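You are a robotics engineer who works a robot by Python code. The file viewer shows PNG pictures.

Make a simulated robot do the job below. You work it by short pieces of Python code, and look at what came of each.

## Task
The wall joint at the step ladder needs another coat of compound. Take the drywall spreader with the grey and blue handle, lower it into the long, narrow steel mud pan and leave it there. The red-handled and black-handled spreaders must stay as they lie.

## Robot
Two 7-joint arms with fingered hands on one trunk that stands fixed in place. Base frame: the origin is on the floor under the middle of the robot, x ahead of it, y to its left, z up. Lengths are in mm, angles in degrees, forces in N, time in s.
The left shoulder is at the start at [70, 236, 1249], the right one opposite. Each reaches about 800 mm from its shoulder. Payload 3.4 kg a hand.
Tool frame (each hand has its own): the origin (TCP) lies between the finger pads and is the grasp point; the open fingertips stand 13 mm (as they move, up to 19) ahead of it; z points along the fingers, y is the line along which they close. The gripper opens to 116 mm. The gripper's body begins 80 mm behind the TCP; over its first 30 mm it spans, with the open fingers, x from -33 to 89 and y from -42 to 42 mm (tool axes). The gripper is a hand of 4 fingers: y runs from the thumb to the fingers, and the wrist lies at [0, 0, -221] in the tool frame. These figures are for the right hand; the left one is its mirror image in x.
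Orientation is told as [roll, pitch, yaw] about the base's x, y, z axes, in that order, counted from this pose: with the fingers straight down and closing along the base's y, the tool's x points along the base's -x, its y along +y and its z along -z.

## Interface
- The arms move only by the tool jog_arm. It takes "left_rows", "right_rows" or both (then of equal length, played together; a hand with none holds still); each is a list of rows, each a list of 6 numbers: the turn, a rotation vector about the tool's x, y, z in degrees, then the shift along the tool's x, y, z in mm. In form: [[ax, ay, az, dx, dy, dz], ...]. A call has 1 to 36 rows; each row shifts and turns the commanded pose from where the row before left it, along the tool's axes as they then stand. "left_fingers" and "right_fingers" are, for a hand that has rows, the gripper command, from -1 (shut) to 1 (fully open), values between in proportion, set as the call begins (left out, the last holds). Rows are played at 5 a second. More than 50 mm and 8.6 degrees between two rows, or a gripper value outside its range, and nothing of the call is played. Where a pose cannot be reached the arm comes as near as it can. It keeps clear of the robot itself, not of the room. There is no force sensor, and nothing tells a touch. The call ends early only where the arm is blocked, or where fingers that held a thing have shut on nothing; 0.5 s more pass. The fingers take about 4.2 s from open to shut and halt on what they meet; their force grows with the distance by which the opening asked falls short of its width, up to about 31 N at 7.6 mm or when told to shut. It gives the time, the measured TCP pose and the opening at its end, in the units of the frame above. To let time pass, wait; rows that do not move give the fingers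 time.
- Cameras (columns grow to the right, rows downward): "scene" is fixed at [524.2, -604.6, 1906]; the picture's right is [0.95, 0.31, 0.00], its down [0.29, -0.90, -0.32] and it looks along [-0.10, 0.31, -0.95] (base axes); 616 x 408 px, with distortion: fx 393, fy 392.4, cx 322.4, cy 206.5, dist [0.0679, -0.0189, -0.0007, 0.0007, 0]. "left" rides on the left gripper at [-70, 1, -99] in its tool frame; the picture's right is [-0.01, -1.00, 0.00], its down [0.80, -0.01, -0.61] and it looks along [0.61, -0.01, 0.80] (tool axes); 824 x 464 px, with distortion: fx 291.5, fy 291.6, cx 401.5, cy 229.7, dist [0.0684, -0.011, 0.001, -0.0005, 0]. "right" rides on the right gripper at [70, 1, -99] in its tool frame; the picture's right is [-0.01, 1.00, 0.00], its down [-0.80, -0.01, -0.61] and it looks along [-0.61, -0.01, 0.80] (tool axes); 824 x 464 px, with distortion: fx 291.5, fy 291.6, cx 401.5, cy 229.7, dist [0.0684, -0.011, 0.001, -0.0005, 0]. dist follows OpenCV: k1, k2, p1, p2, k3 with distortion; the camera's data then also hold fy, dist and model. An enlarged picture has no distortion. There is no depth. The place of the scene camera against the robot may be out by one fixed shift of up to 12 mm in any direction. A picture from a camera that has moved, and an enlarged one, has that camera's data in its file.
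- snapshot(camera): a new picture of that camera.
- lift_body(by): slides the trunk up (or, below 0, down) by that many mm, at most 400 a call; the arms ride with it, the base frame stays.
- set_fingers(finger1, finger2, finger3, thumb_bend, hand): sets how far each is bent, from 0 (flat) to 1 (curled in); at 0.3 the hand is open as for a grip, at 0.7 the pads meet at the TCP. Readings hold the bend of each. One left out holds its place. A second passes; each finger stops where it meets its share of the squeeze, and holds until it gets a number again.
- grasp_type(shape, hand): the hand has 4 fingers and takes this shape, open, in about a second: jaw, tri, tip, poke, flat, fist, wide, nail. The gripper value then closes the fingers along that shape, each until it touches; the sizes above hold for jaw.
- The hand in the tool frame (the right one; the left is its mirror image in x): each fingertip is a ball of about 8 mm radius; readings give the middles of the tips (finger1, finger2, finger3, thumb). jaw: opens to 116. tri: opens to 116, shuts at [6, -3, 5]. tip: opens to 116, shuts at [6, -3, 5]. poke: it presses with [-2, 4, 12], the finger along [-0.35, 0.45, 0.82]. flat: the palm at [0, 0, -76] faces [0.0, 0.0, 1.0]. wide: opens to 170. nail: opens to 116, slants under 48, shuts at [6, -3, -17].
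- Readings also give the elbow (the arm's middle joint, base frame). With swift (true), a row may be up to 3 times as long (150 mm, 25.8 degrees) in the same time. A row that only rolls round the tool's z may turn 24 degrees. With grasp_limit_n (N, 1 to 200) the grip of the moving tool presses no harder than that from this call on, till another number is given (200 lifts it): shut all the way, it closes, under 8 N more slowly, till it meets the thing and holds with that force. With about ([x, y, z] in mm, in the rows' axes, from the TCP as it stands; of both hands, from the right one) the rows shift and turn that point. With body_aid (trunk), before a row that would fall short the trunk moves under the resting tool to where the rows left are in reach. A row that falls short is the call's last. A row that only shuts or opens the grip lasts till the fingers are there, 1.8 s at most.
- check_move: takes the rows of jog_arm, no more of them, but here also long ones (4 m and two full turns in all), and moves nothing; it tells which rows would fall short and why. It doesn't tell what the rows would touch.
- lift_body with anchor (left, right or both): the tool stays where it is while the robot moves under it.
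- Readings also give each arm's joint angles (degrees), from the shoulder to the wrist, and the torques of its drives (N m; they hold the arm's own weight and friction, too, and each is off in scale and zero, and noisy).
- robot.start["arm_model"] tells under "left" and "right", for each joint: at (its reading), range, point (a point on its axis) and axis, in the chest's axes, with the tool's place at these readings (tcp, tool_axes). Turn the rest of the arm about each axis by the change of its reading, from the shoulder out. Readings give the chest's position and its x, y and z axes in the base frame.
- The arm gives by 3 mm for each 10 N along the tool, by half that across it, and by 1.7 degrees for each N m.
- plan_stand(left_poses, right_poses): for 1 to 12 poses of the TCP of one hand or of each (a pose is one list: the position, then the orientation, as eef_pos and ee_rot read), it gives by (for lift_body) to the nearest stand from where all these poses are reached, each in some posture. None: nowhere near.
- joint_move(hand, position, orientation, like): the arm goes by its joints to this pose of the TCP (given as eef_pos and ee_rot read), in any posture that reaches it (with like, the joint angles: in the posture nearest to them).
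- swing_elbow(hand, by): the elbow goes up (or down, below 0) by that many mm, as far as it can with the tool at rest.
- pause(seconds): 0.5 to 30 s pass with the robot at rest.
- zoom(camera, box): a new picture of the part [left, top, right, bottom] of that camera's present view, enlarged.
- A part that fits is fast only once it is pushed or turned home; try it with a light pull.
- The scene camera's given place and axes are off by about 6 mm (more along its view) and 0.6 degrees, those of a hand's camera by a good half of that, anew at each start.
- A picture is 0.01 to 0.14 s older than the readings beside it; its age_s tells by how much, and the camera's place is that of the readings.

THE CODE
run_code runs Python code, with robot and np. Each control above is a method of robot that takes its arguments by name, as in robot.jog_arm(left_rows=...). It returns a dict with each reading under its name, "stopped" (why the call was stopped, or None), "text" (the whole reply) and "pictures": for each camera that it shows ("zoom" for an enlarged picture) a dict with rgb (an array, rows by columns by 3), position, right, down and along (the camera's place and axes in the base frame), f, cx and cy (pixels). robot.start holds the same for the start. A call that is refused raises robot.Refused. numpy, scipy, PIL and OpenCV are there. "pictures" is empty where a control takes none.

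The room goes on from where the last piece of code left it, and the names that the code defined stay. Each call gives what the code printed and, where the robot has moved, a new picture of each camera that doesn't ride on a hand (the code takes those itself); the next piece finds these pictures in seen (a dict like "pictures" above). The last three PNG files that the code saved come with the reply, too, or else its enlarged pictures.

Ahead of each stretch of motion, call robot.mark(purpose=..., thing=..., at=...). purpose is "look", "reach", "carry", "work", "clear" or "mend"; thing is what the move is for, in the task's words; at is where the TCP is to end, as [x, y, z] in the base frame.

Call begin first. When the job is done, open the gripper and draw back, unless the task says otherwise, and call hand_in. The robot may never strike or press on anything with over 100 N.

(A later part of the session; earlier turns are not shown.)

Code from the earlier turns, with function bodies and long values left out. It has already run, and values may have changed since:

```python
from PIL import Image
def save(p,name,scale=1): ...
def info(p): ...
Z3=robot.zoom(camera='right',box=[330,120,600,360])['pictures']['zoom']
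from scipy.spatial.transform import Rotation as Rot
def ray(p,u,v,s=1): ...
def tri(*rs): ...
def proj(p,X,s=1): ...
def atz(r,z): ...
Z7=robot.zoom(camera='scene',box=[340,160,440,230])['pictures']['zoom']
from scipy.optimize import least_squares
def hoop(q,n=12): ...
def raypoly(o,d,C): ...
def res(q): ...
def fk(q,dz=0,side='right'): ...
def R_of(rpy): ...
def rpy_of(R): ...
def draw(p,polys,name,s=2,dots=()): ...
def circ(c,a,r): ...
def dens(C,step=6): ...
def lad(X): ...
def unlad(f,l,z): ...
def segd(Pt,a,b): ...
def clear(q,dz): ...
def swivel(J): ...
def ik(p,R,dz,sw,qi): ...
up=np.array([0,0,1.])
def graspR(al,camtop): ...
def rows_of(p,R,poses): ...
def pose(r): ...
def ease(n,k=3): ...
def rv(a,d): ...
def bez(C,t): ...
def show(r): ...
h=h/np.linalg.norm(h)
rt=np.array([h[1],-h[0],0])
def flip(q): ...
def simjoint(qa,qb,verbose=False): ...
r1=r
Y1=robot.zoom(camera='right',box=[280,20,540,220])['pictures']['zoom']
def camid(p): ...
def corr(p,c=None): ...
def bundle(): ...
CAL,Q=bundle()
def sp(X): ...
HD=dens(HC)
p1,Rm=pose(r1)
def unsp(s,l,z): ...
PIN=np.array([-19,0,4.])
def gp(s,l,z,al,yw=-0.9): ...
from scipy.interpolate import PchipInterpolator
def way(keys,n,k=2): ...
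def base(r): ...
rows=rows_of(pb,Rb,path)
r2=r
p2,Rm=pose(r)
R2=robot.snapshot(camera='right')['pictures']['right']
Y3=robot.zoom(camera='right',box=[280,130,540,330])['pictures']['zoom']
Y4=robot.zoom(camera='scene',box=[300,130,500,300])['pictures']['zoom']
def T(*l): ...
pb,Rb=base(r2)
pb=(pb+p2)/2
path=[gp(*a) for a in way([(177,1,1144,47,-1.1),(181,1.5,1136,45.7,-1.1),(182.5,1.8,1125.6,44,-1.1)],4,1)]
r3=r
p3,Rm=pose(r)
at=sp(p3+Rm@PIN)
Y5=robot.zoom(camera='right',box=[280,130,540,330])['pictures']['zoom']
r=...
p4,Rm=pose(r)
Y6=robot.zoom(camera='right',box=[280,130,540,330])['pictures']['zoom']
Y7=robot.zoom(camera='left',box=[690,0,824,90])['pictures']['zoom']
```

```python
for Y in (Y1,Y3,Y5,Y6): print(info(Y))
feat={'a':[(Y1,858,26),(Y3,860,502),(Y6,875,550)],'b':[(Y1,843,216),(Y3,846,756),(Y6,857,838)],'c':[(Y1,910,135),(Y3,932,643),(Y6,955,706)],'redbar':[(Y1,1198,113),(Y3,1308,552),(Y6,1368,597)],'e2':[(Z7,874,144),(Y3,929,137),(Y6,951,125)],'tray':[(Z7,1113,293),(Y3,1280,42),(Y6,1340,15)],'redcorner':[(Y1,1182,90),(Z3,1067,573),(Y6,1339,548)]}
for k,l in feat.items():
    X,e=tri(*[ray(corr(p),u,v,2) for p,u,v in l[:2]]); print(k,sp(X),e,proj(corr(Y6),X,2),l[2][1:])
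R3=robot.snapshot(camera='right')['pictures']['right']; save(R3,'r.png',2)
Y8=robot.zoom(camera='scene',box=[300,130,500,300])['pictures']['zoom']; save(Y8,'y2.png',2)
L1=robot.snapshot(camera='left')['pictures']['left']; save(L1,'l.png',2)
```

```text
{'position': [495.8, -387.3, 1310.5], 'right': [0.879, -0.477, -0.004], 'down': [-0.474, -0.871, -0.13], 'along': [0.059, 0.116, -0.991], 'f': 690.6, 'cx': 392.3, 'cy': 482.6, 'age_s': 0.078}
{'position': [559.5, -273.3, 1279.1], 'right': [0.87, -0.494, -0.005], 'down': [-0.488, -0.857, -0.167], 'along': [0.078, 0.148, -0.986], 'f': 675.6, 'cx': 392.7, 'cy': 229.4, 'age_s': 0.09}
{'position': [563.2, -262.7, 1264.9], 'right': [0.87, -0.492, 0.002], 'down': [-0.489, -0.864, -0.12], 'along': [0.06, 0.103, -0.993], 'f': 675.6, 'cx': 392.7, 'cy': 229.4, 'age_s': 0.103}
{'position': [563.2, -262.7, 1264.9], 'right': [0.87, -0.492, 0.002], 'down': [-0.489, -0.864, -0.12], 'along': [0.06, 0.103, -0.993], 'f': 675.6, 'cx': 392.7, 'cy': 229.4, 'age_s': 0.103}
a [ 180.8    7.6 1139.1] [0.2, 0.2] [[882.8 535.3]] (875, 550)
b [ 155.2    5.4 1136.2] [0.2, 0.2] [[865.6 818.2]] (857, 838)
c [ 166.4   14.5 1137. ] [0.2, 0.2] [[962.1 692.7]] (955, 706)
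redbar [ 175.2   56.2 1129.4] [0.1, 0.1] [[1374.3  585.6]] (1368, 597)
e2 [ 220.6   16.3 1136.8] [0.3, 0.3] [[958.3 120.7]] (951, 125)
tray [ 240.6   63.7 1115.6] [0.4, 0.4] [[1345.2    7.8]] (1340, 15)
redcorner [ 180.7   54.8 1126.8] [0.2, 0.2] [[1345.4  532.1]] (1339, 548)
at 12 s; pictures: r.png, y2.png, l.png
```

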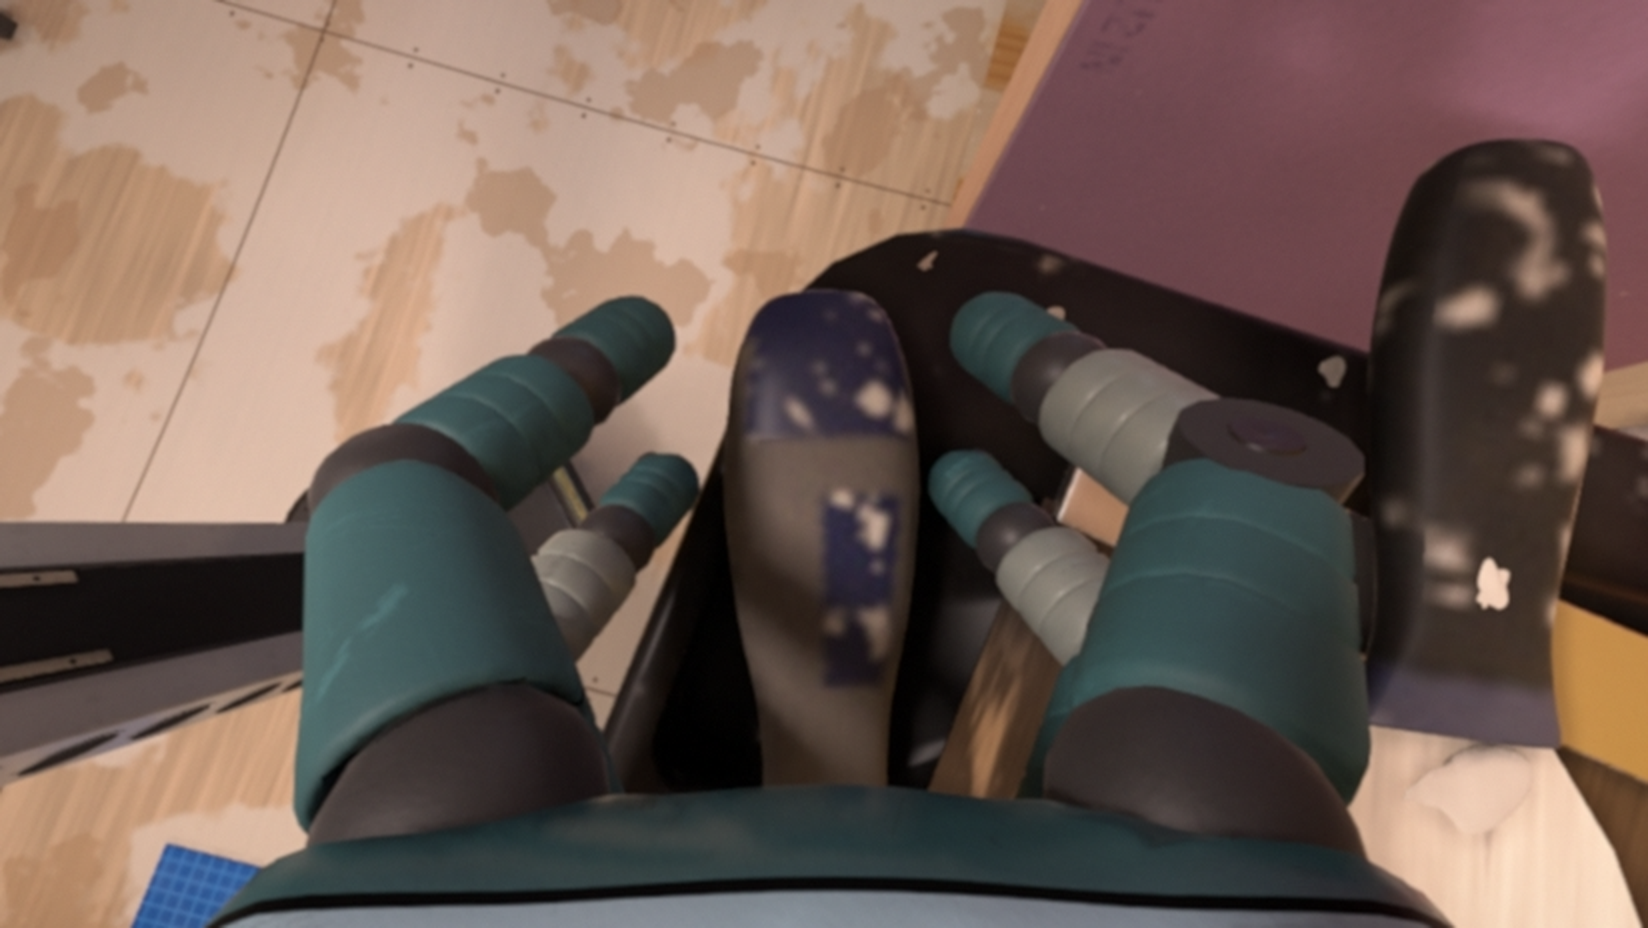

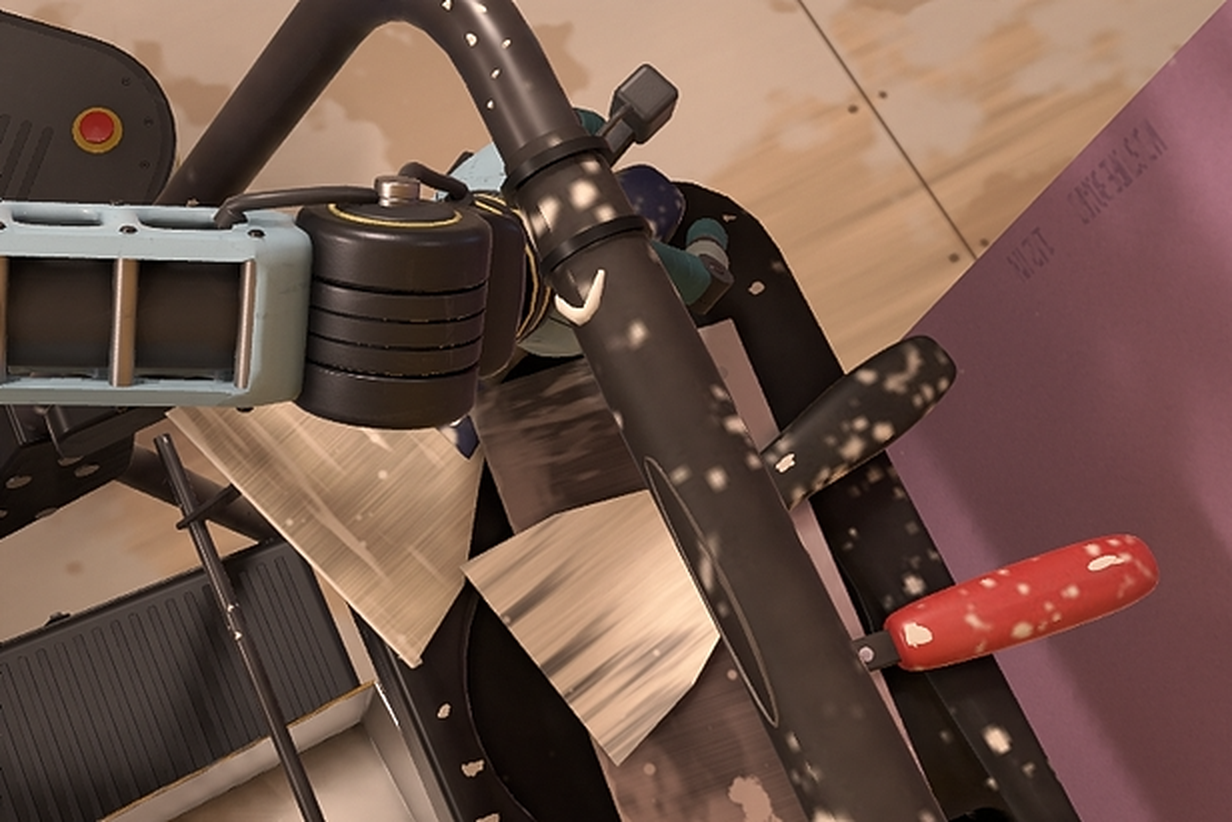

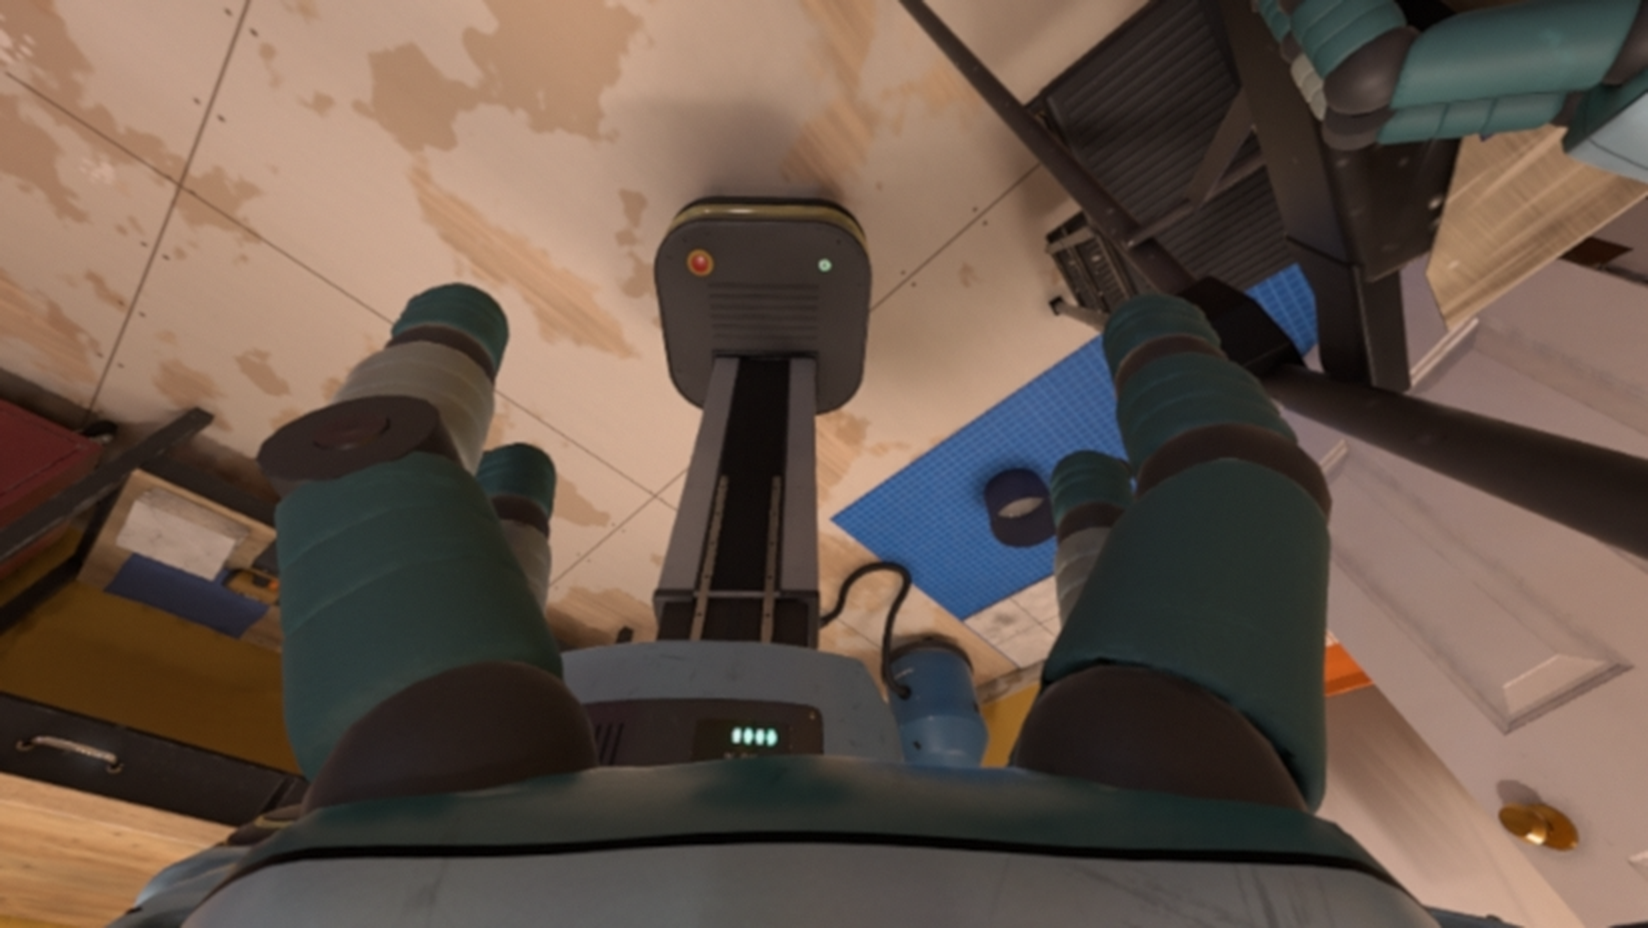

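```python
d=Rm.T@np.array([0,0,1.0])
r=robot.jog_arm(right_rows=[[0,0,0,*d]]+[[0]*6]*9,right_fingers=-1); r4=r
show(r); p4,Rm=pose(r); print([sp(p4+Rm@np.array(t)) for t in r['right_fingertips']])
Y6b=robot.zoom(camera='right',box=[280,130,540,330])['pictures']['zoom']; save(Y6b,'y1.png',2)
Y7=robot.zoom(camera='left',box=[600,0,824,180])['pictures']['zoom']; save(Y7,'y2.png',2)
Y8b=robot.zoom(camera='scene',box=[300,130,500,300])['pictures']['zoom']; save(Y8b,'y3.png',2)
```

```text
stopped None
time_s 16.3
right_eef_pos [571.4, -243.6, 1144.6]
right_ee_rot [0.1, 44.4, -119.2]
right_grip_width 12.9
right_bend [0.71, 0.62, 0.59, 0.75]
right_fingertips [[18.8, 7.9, 1.5], [-18.2, 21.4, 3.9], [-19.2, -24.3, 3.9], [18.4, -1.9, 1.2]]
right_joint angles [-47.3, 122.1, 41.6, 89.3, -32.2, 50.0, -146.7]
right_joint torques [6.38, 5.4, 3.58, -4.71, -0.58, -0.54, -0.06]
right_elbow [203.2, -455.5, 1344.0]
chest position [1.5, -0.6, 1248.6]
[array([ 209. ,    6.5, 1156.7]), array([ 184. ,   19.5, 1129.1]), array([ 184.1,  -26.2, 1128.3]), array([ 208.7,   -3.3, 1156.6])]
at 16 s; pictures: scene, y1.png, y2.png, y3.png
```

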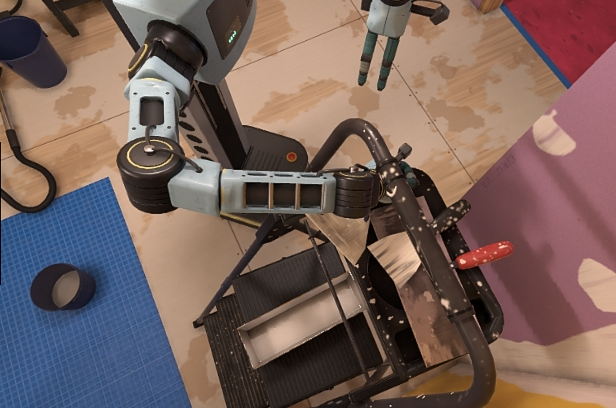

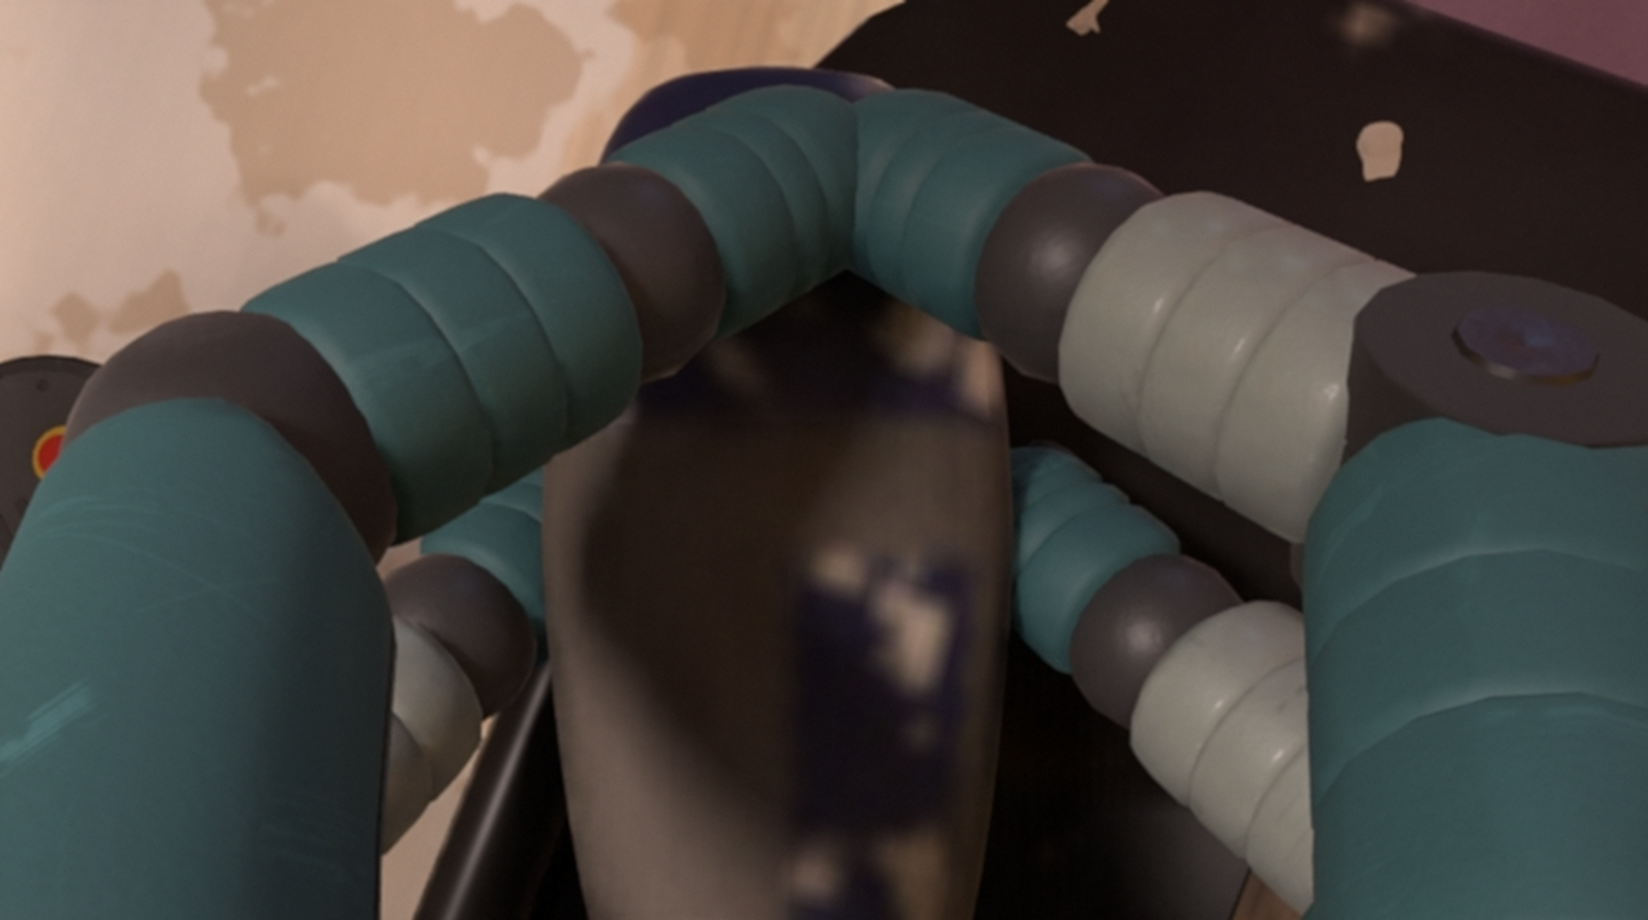

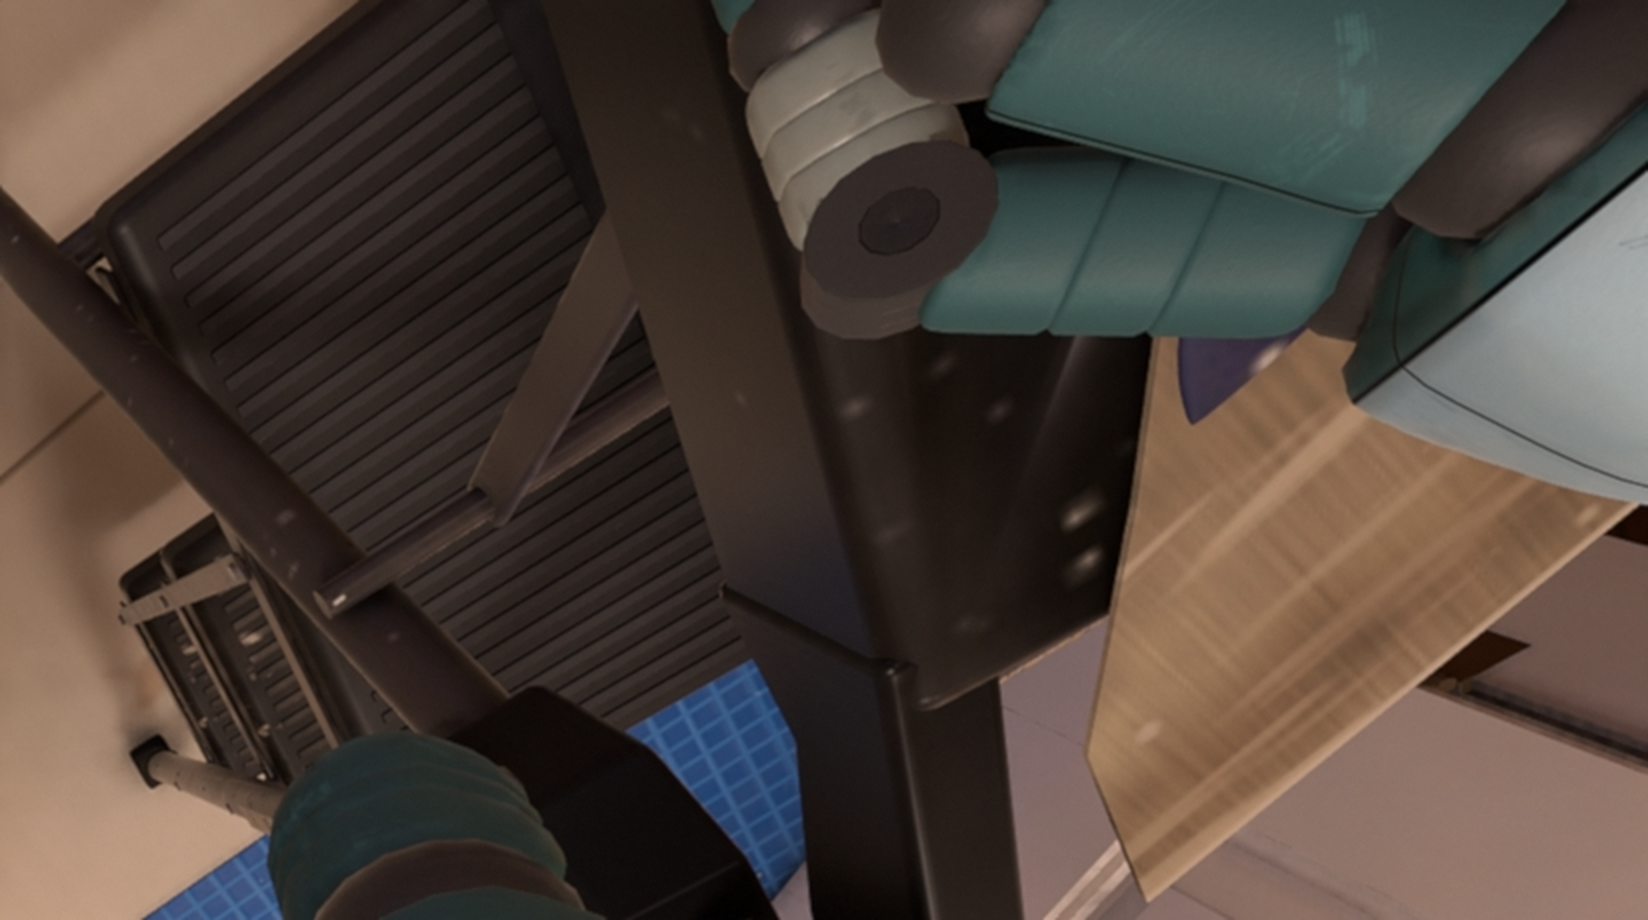

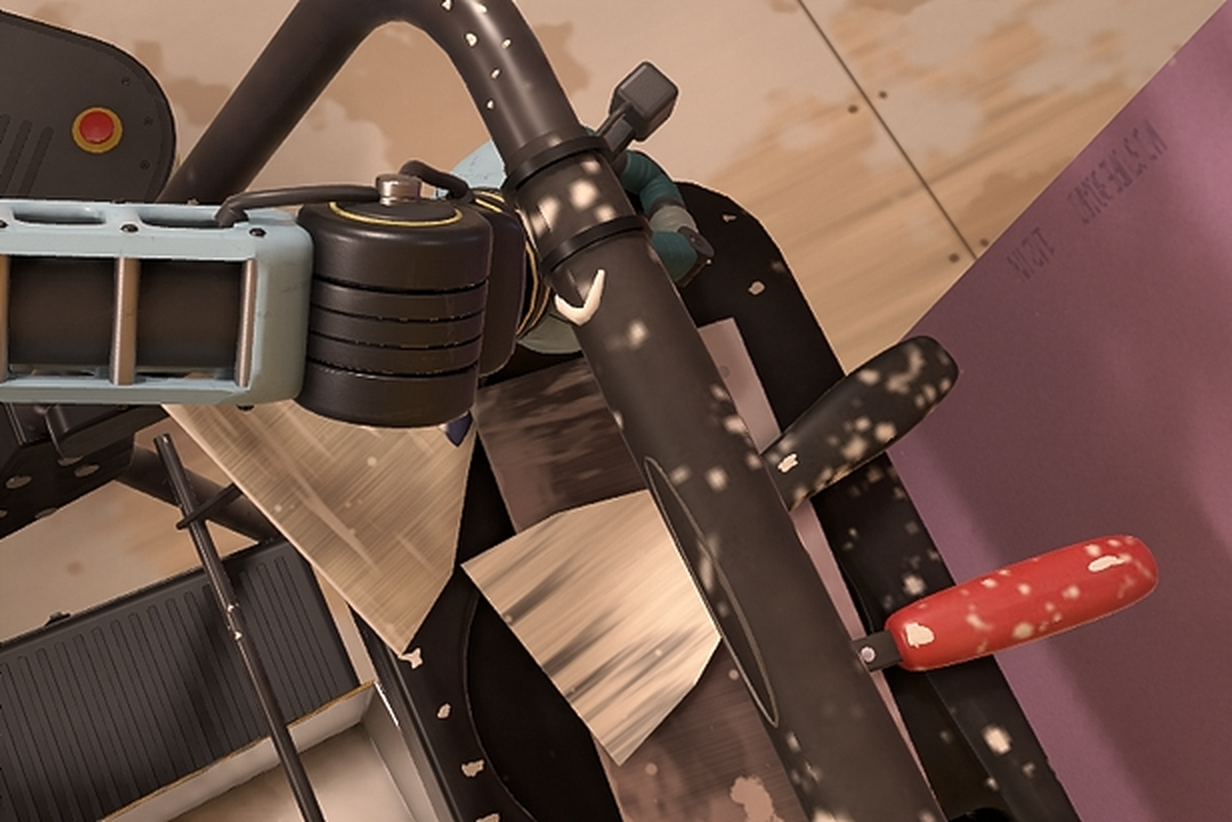

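```python
MOD={k:Q[k][0] for k in ['A','B','A2','b1','b2','r1','r2','bspot','bspot2','heel']}
for k in ['a','b','c','e2']: MOD[k]=tri(*[ray(corr(p),u,v,2) for p,u,v in feat[k][:2]])[0]
MOD['B2']=unsp(35.5,67.8,1120); MOD['heel2']=unsp(100,21,1124); MOD['end']=unsp(230,4.5,1130.5); MOD['mid']=unsp(183,3.4,1127.7)
def fitpose(ob,x0=None):
    rs=[(MOD[k]-MOD['mid'],)+ray(corr(p),u,v,2) for k,p,u,v in ob]
    def f(x):
        R=Rot.from_rotvec(np.radians(x[3:])).as_matrix()
        return np.concatenate([np.cross(R@m+x[:3]-o,d) for m,o,d in rs])
    s=least_squares(f,np.r_[MOD['mid'],0,0,0] if x0 is None else x0); R=Rot.from_rotvec(np.radians(s.x[3:])).as_matrix()
    print('res',np.linalg.norm(s.fun.reshape(-1,3),axis=1))
    return s.x,{k:R@(m-MOD['mid'])+s.x[:3] for k,m in MOD.items()}
x4,M4=fitpose([('A',Y7,1148,901),('A2',Y7,1085,752),('b1',Y7,1194,426),('bspot2',Y7,1587,517),('bspot2',Y8b,280,512),('B',Y8b,401,655),('b2',Y8b,456,445),('bspot',Y8b,372,462),('a',Y6b,835,570),('b',Y6b,813,878),('c',Y6b,920,732)])
print('roll,pitch,yaw',x4[3:]@h,x4[3:]@rt,x4[5])
for k in M4: print(k,sp(MOD[k]),sp(M4[k]),lad(M4[k]))
print(lad(HD[np.argmin(abs(HD[:len(HD)//2,2]-1125))]))
Y9=robot.zoom(camera='scene',box=[300,180,420,280])['pictures']['zoom']; save(Y9,'y3.png',2)
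R4=robot.snapshot(camera='right')['pictures']['right']; save(R4,'r.png',2)
```

```text
res [1.3 0.8 0.4 1.3 2.  0.2 0.5 1.2 0.3 0.8 0.2]
roll,pitch,yaw 4.137348088662728 -0.2886585401421748 0.6680947821980812
A [  -2.9  -74.4 1114.8] [  -5.6  -81.1 1128. ] [  19.7  172.7 1128. ]
B [  -4.5   77.8 1116.6] [  -5.4   70.8 1118.9] [  76.9   32.  1118.9]
A2 [  36.8  -64.3 1118.5] [  34.2  -71.2 1130.8] [  60.3  178.5 1130.8]
b1 [  75.2  -26.8 1121.3] [  73.   -34.1 1130.8] [ 110.2  158.6 1130.8]
b2 [  74.4   31.9 1122.4] [  72.9   24.6 1127.6] [ 132.2  104.3 1127.6]
r1 [  82.1  -12.6 1125.6] [  80.1  -19.7 1134. ] [ 122.2  148.  1134. ]
r2 [  81.7   14.5 1126.4] [  80.     7.4 1132.8] [ 132.3  122.8 1132.8]
bspot [  43.7   10.9 1120.4] [  42.     3.8 1127.3] [  95.7  111.8 1127.3]
bspot2 [   1.2   -2.  1116.3] [  -0.7   -8.9 1124.3] [  51.4  107.6 1124.3]
heel [ 100.5  -17.1 1123.3] [  98.4  -24.6 1132. ] [ 137.3  159.4 1132. ]
a [ 180.8    7.6 1139.1] [ 179.1    0.2 1145.5] [ 221.4  166.7 1145.5]
b [ 155.2    5.4 1136.2] [ 153.5   -1.9 1142.9] [ 196.9  159.1 1142.9]
c [ 166.4   14.5 1137. ] [ 164.7    7.2 1143. ] [ 210.7  154.9 1143. ]
e2 [ 220.6   16.3 1136.8] [ 219.     8.3 1142.4] [ 261.4  174.2 1142.4]
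B2 [  35.5   67.8 1120. ] [  34.4   60.6 1122.8] [ 110.    56.4 1122.8]
heel2 [ 100.   21. 1124.] [  98.4   13.5 1129.9] [ 151.6  124.1 1129.9]
end [ 230.     4.5 1130.5] [ 228.2   -4.1 1137. ] [ 265.3  189.2 1137. ]
mid [ 183.     3.4 1127.7] [ 181.2   -4.8 1134.5] [ 221.5  172.2 1134.5]
[  10.7  212.1 1122.4]
at 16 s; pictures: y3.png, r.png
```

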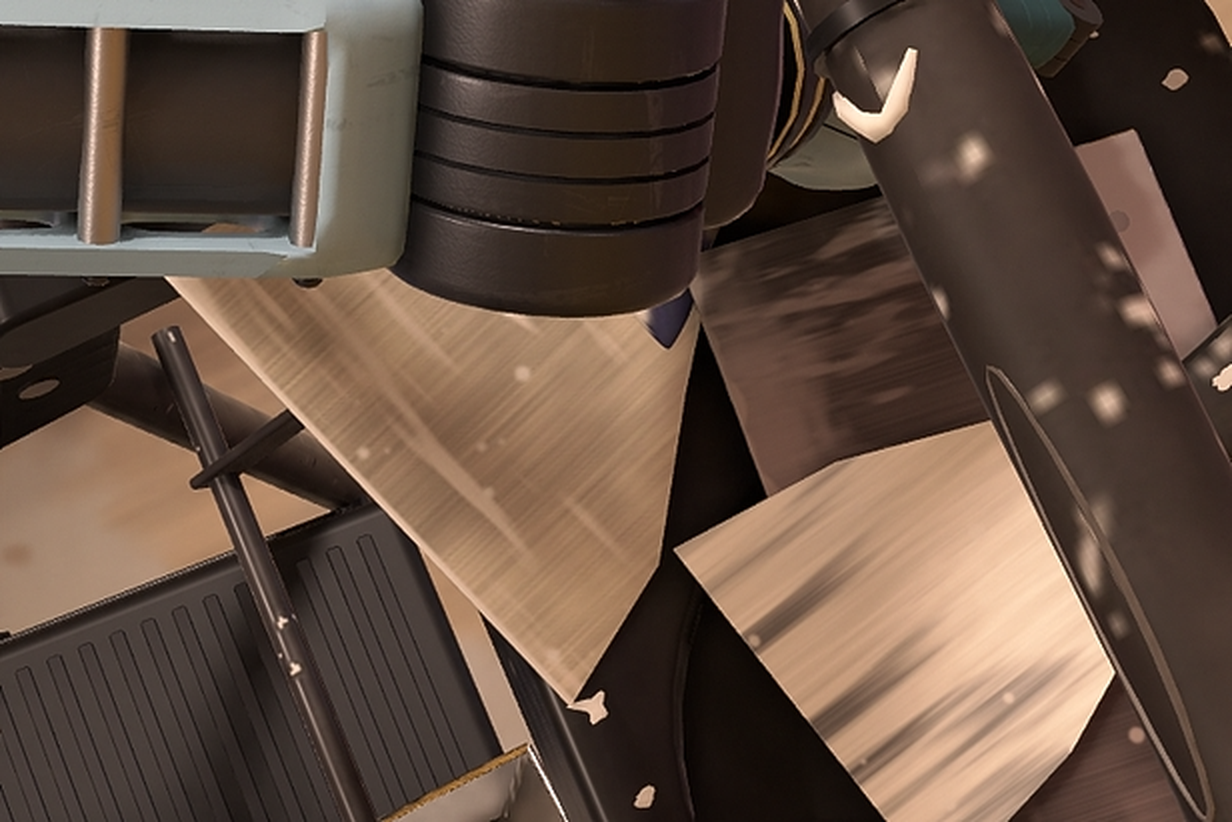

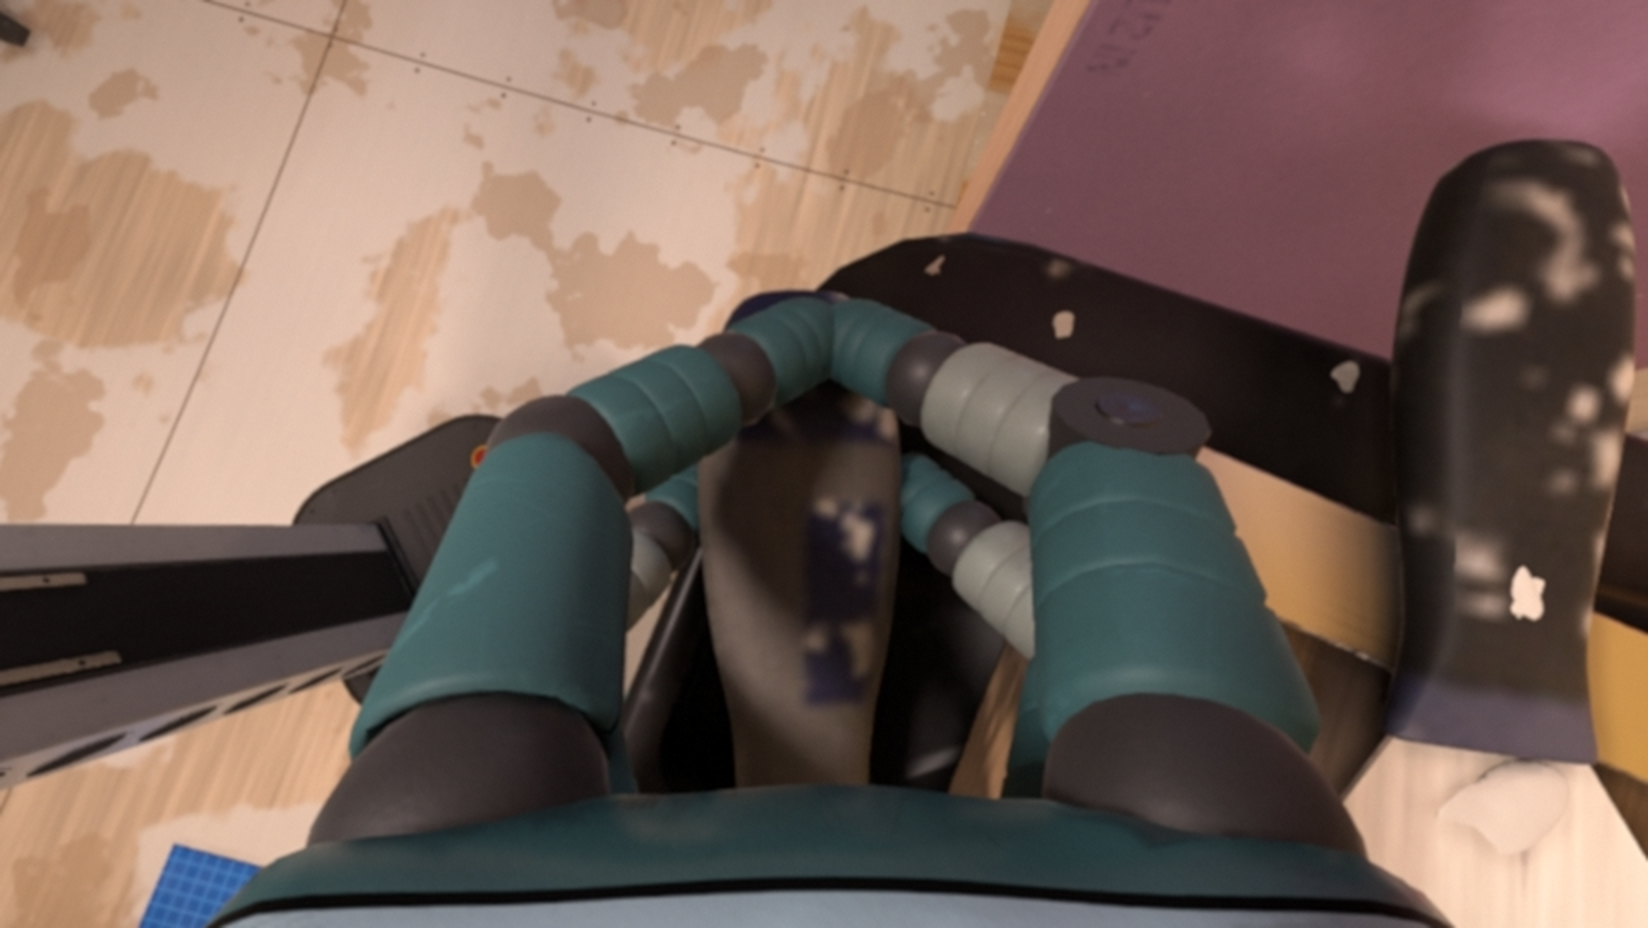

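```python
pb,Rb=base(r4); print(pb-p4)
D=-17*h-11*rt+2*up
path=[(p4+D*t,Rm) for t in ease(6,1)]
robot.mark(purpose='carry',thing='drywall spreader with the grey and blue handle',at=path[-1][0].tolist())
r=robot.jog_arm(right_rows=rows_of(p4,Rm,path)); r5=r
show(r); p5,Rm=pose(r); print([sp(p5+Rm@np.array(t)) for t in r['right_fingertips']],clear(np.array(r['right_joint angles']),0))
R5=robot.snapshot(camera='right')['pictures']['right']; save(R5,'r.png',2)
Y10=robot.zoom(camera='left',box=[600,0,824,220])['pictures']['zoom']; save(Y10,'y2.png',2)
Y11=robot.zoom(camera='scene',box=[300,130,500,300])['pictures']['zoom']; save(Y11,'y3.png',2)
```

```text
[ 3.8 -2.8 -1.2]
stopped None
time_s 18.2
right_eef_pos [554.4, -247.6, 1143.7]
right_ee_rot [-0.8, 44.5, -120.1]
right_grip_width 7.9
right_bend [0.71, 0.78, 0.66, 0.75]
right_fingertips [[18.8, 7.9, 1.5], [-19.1, -4.4, -7.0], [-19.6, -15.4, 2.4], [18.4, -1.9, 1.2]]
right_joint angles [-43.9, 117.9, 39.5, 93.7, -34.4, 50.3, -145.1]
right_joint torques [8.66, 2.09, 4.41, -12.42, -2.22, -1.58, -0.3]
right_elbow [184.5, -468.9, 1338.8]
chest position [1.9, 2.8, 1249.0]
[array([ 197.4,   -6.4, 1155.7]), array([ 164.7,  -19.7, 1135.3]), array([ 171.2,  -30.6, 1128.4]), array([ 197.1,  -16.2, 1155.8])] {'up': 216, 'fore': 41, 'wrist': 29, 'hand': 23, 'cam': 66}
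at 18 s; pictures: scene, r.png, y2.png, y3.png
```

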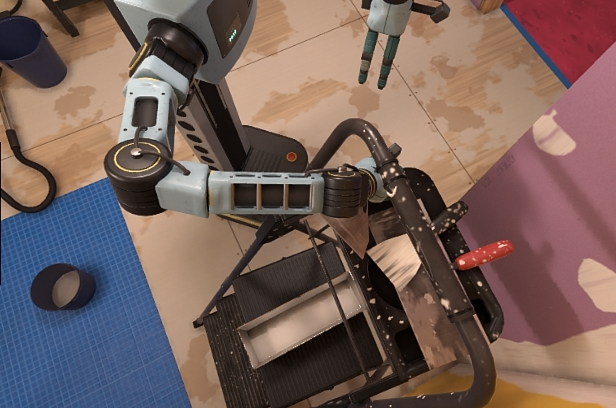

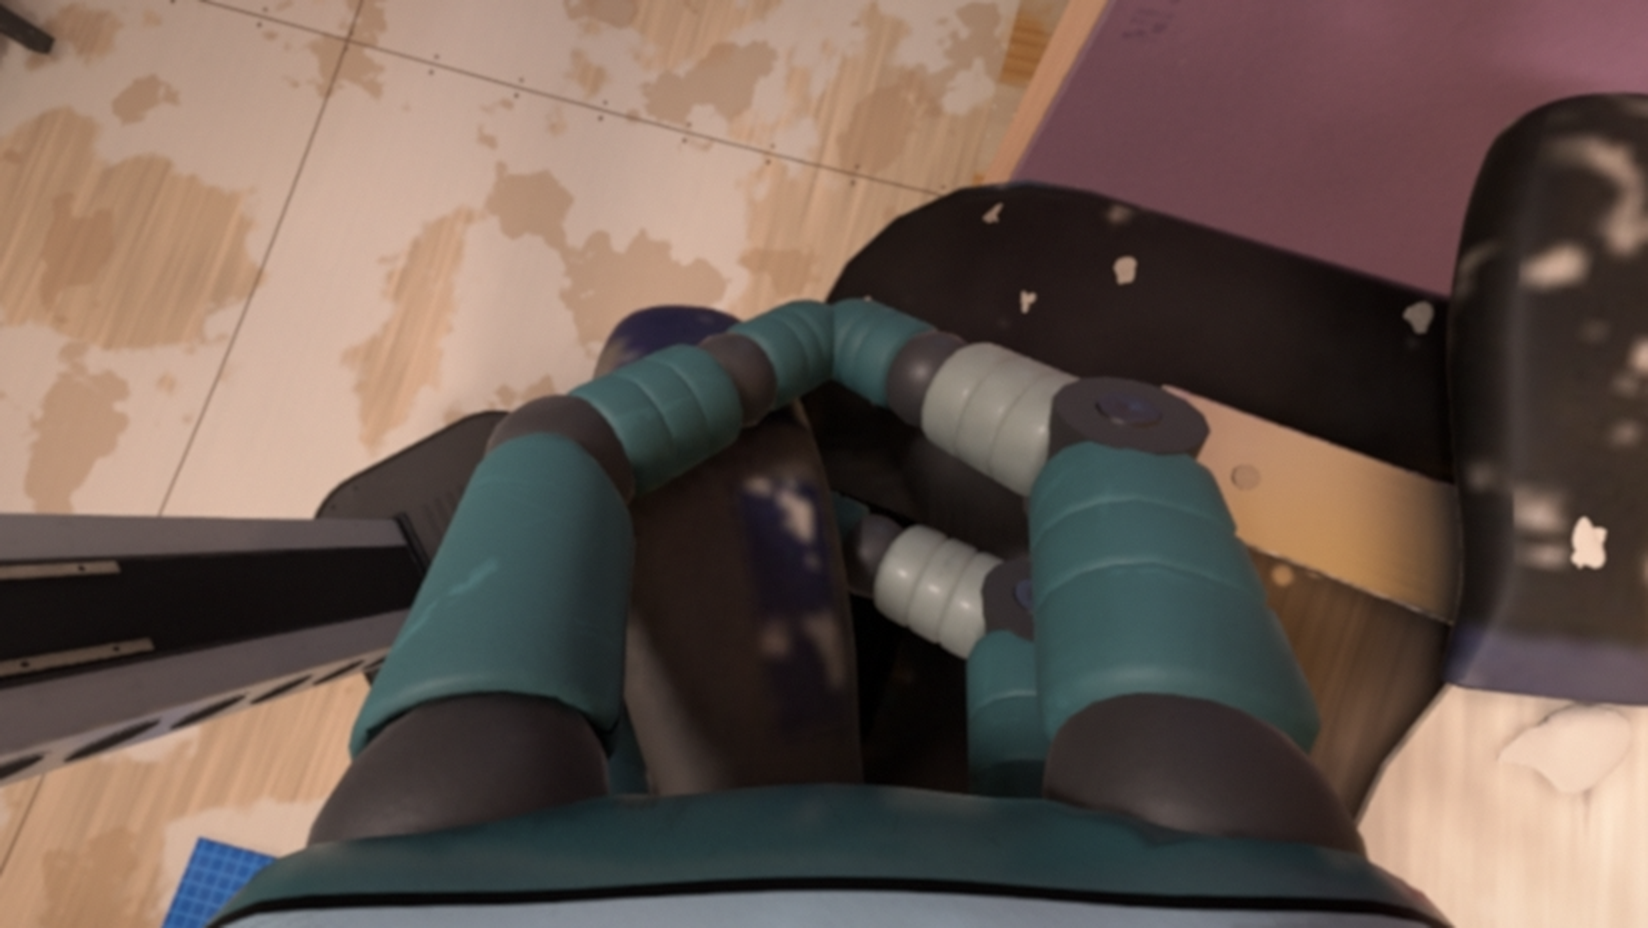

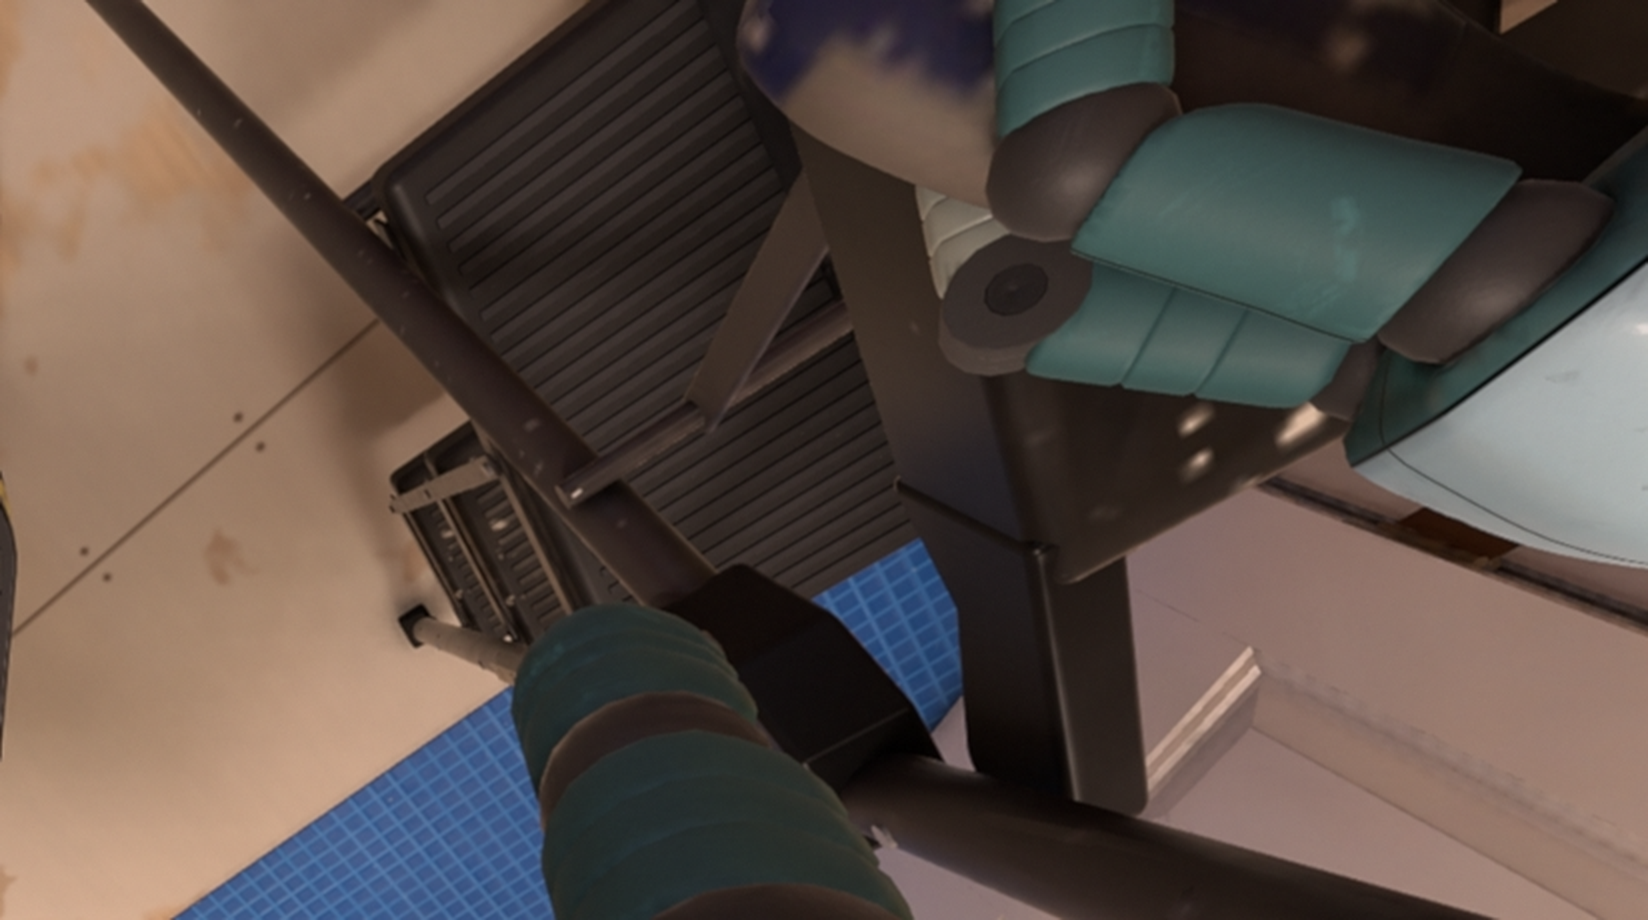

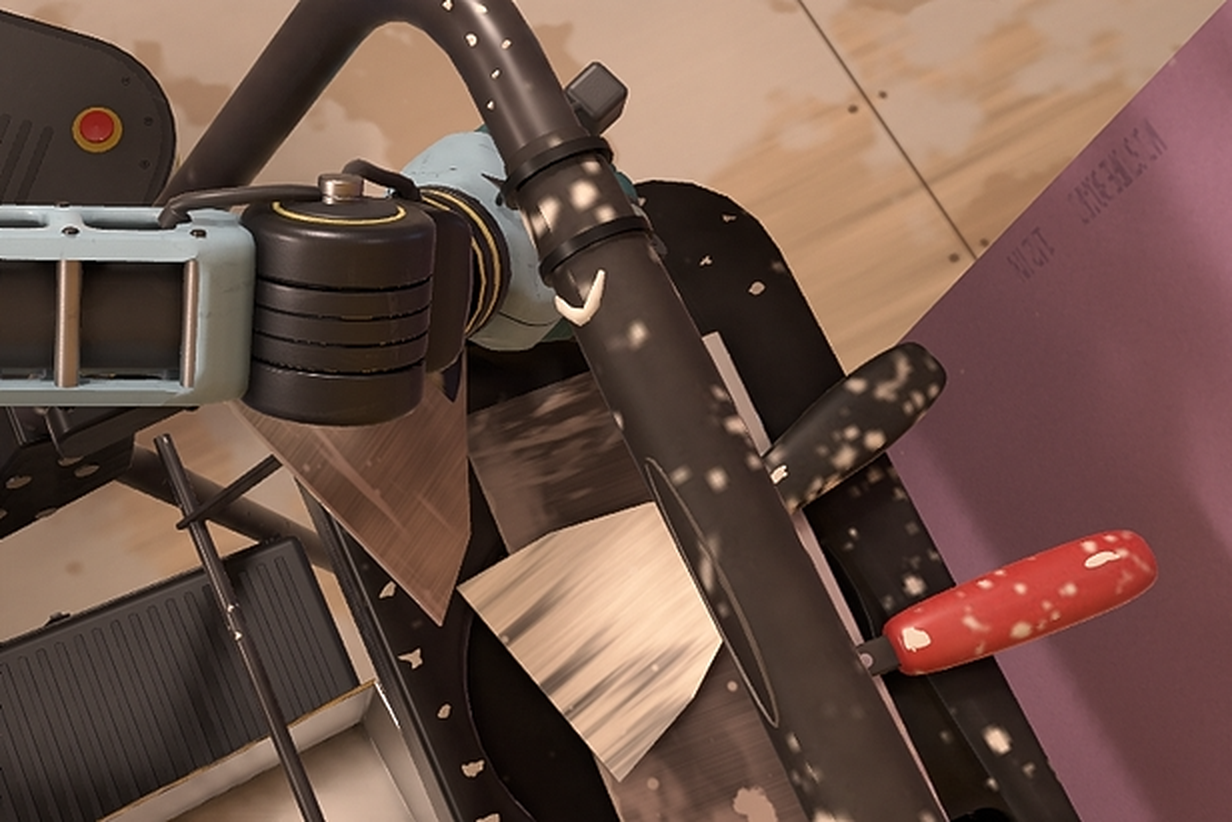

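```python
Y12=robot.zoom(camera='scene',box=[315,190,415,270])['pictures']['zoom']
Y13=robot.zoom(camera='right',box=[270,130,530,410])['pictures']['zoom']
Y14=robot.zoom(camera='left',box=[660,0,824,110])['pictures']['zoom']
def gsave(p,n,g=0.55,s=2):
    im=np.asarray(p['rgb']).astype(float)/255; I=Image.fromarray((im**g*255).astype('uint8')); I.resize((I.width*s,I.height*s),Image.LANCZOS).save(n)
gsave(Y12,'g1.png');gsave(Y13,'g2.png');gsave(Y14,'g3.png')
def wrench(r,ref):
    q=np.array(r['right_joint angles']); p,R,J,A=fk(q)
    Jv=np.array([np.cross(A[i],(p-J[i])/1000) for i in range(7)])
    dt=np.array(r['right_joint torques'])-np.array(ref['right_joint torques'])
    F=np.linalg.lstsq(Jv,-dt,rcond=None)[0]; W=np.linalg.lstsq(np.c_[Jv,A],-dt,rcond=None)[0]
    return F,Jv@F+dt,W
for rr in (r3,r4,r5): print(wrench(rr,r2))
print(base(r5)[0]-p5)
```

```text
(array([4.1, 2.8, 2. ]), array([ 0.2, -0.4, -0.1,  0.5, -0.2, -0.6,  0.1]), array([9.7, 0.9, 3.2, 0.3, 1.3, 1.5]))
(array([-0.1,  6.8,  0.5]), array([-0.3, -0.4,  0.4,  0.2, -0.1, -0.2, -0. ]), array([ 0.8,  6.8,  1.6, -0.4,  0.5,  0. ]))
(array([-5.9, 21.1, -4.5]), array([-1. , -0.4,  1.2, -0.4, -0.1,  0.5, -0.3]), array([-13. ,  24. ,  -3.7,  -1.4,  -0.8,  -2.3]))
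[ 3.1 -8.3  1.7]
at 18 s; pictures: scene, g1.png, g2.png, g3.png
```

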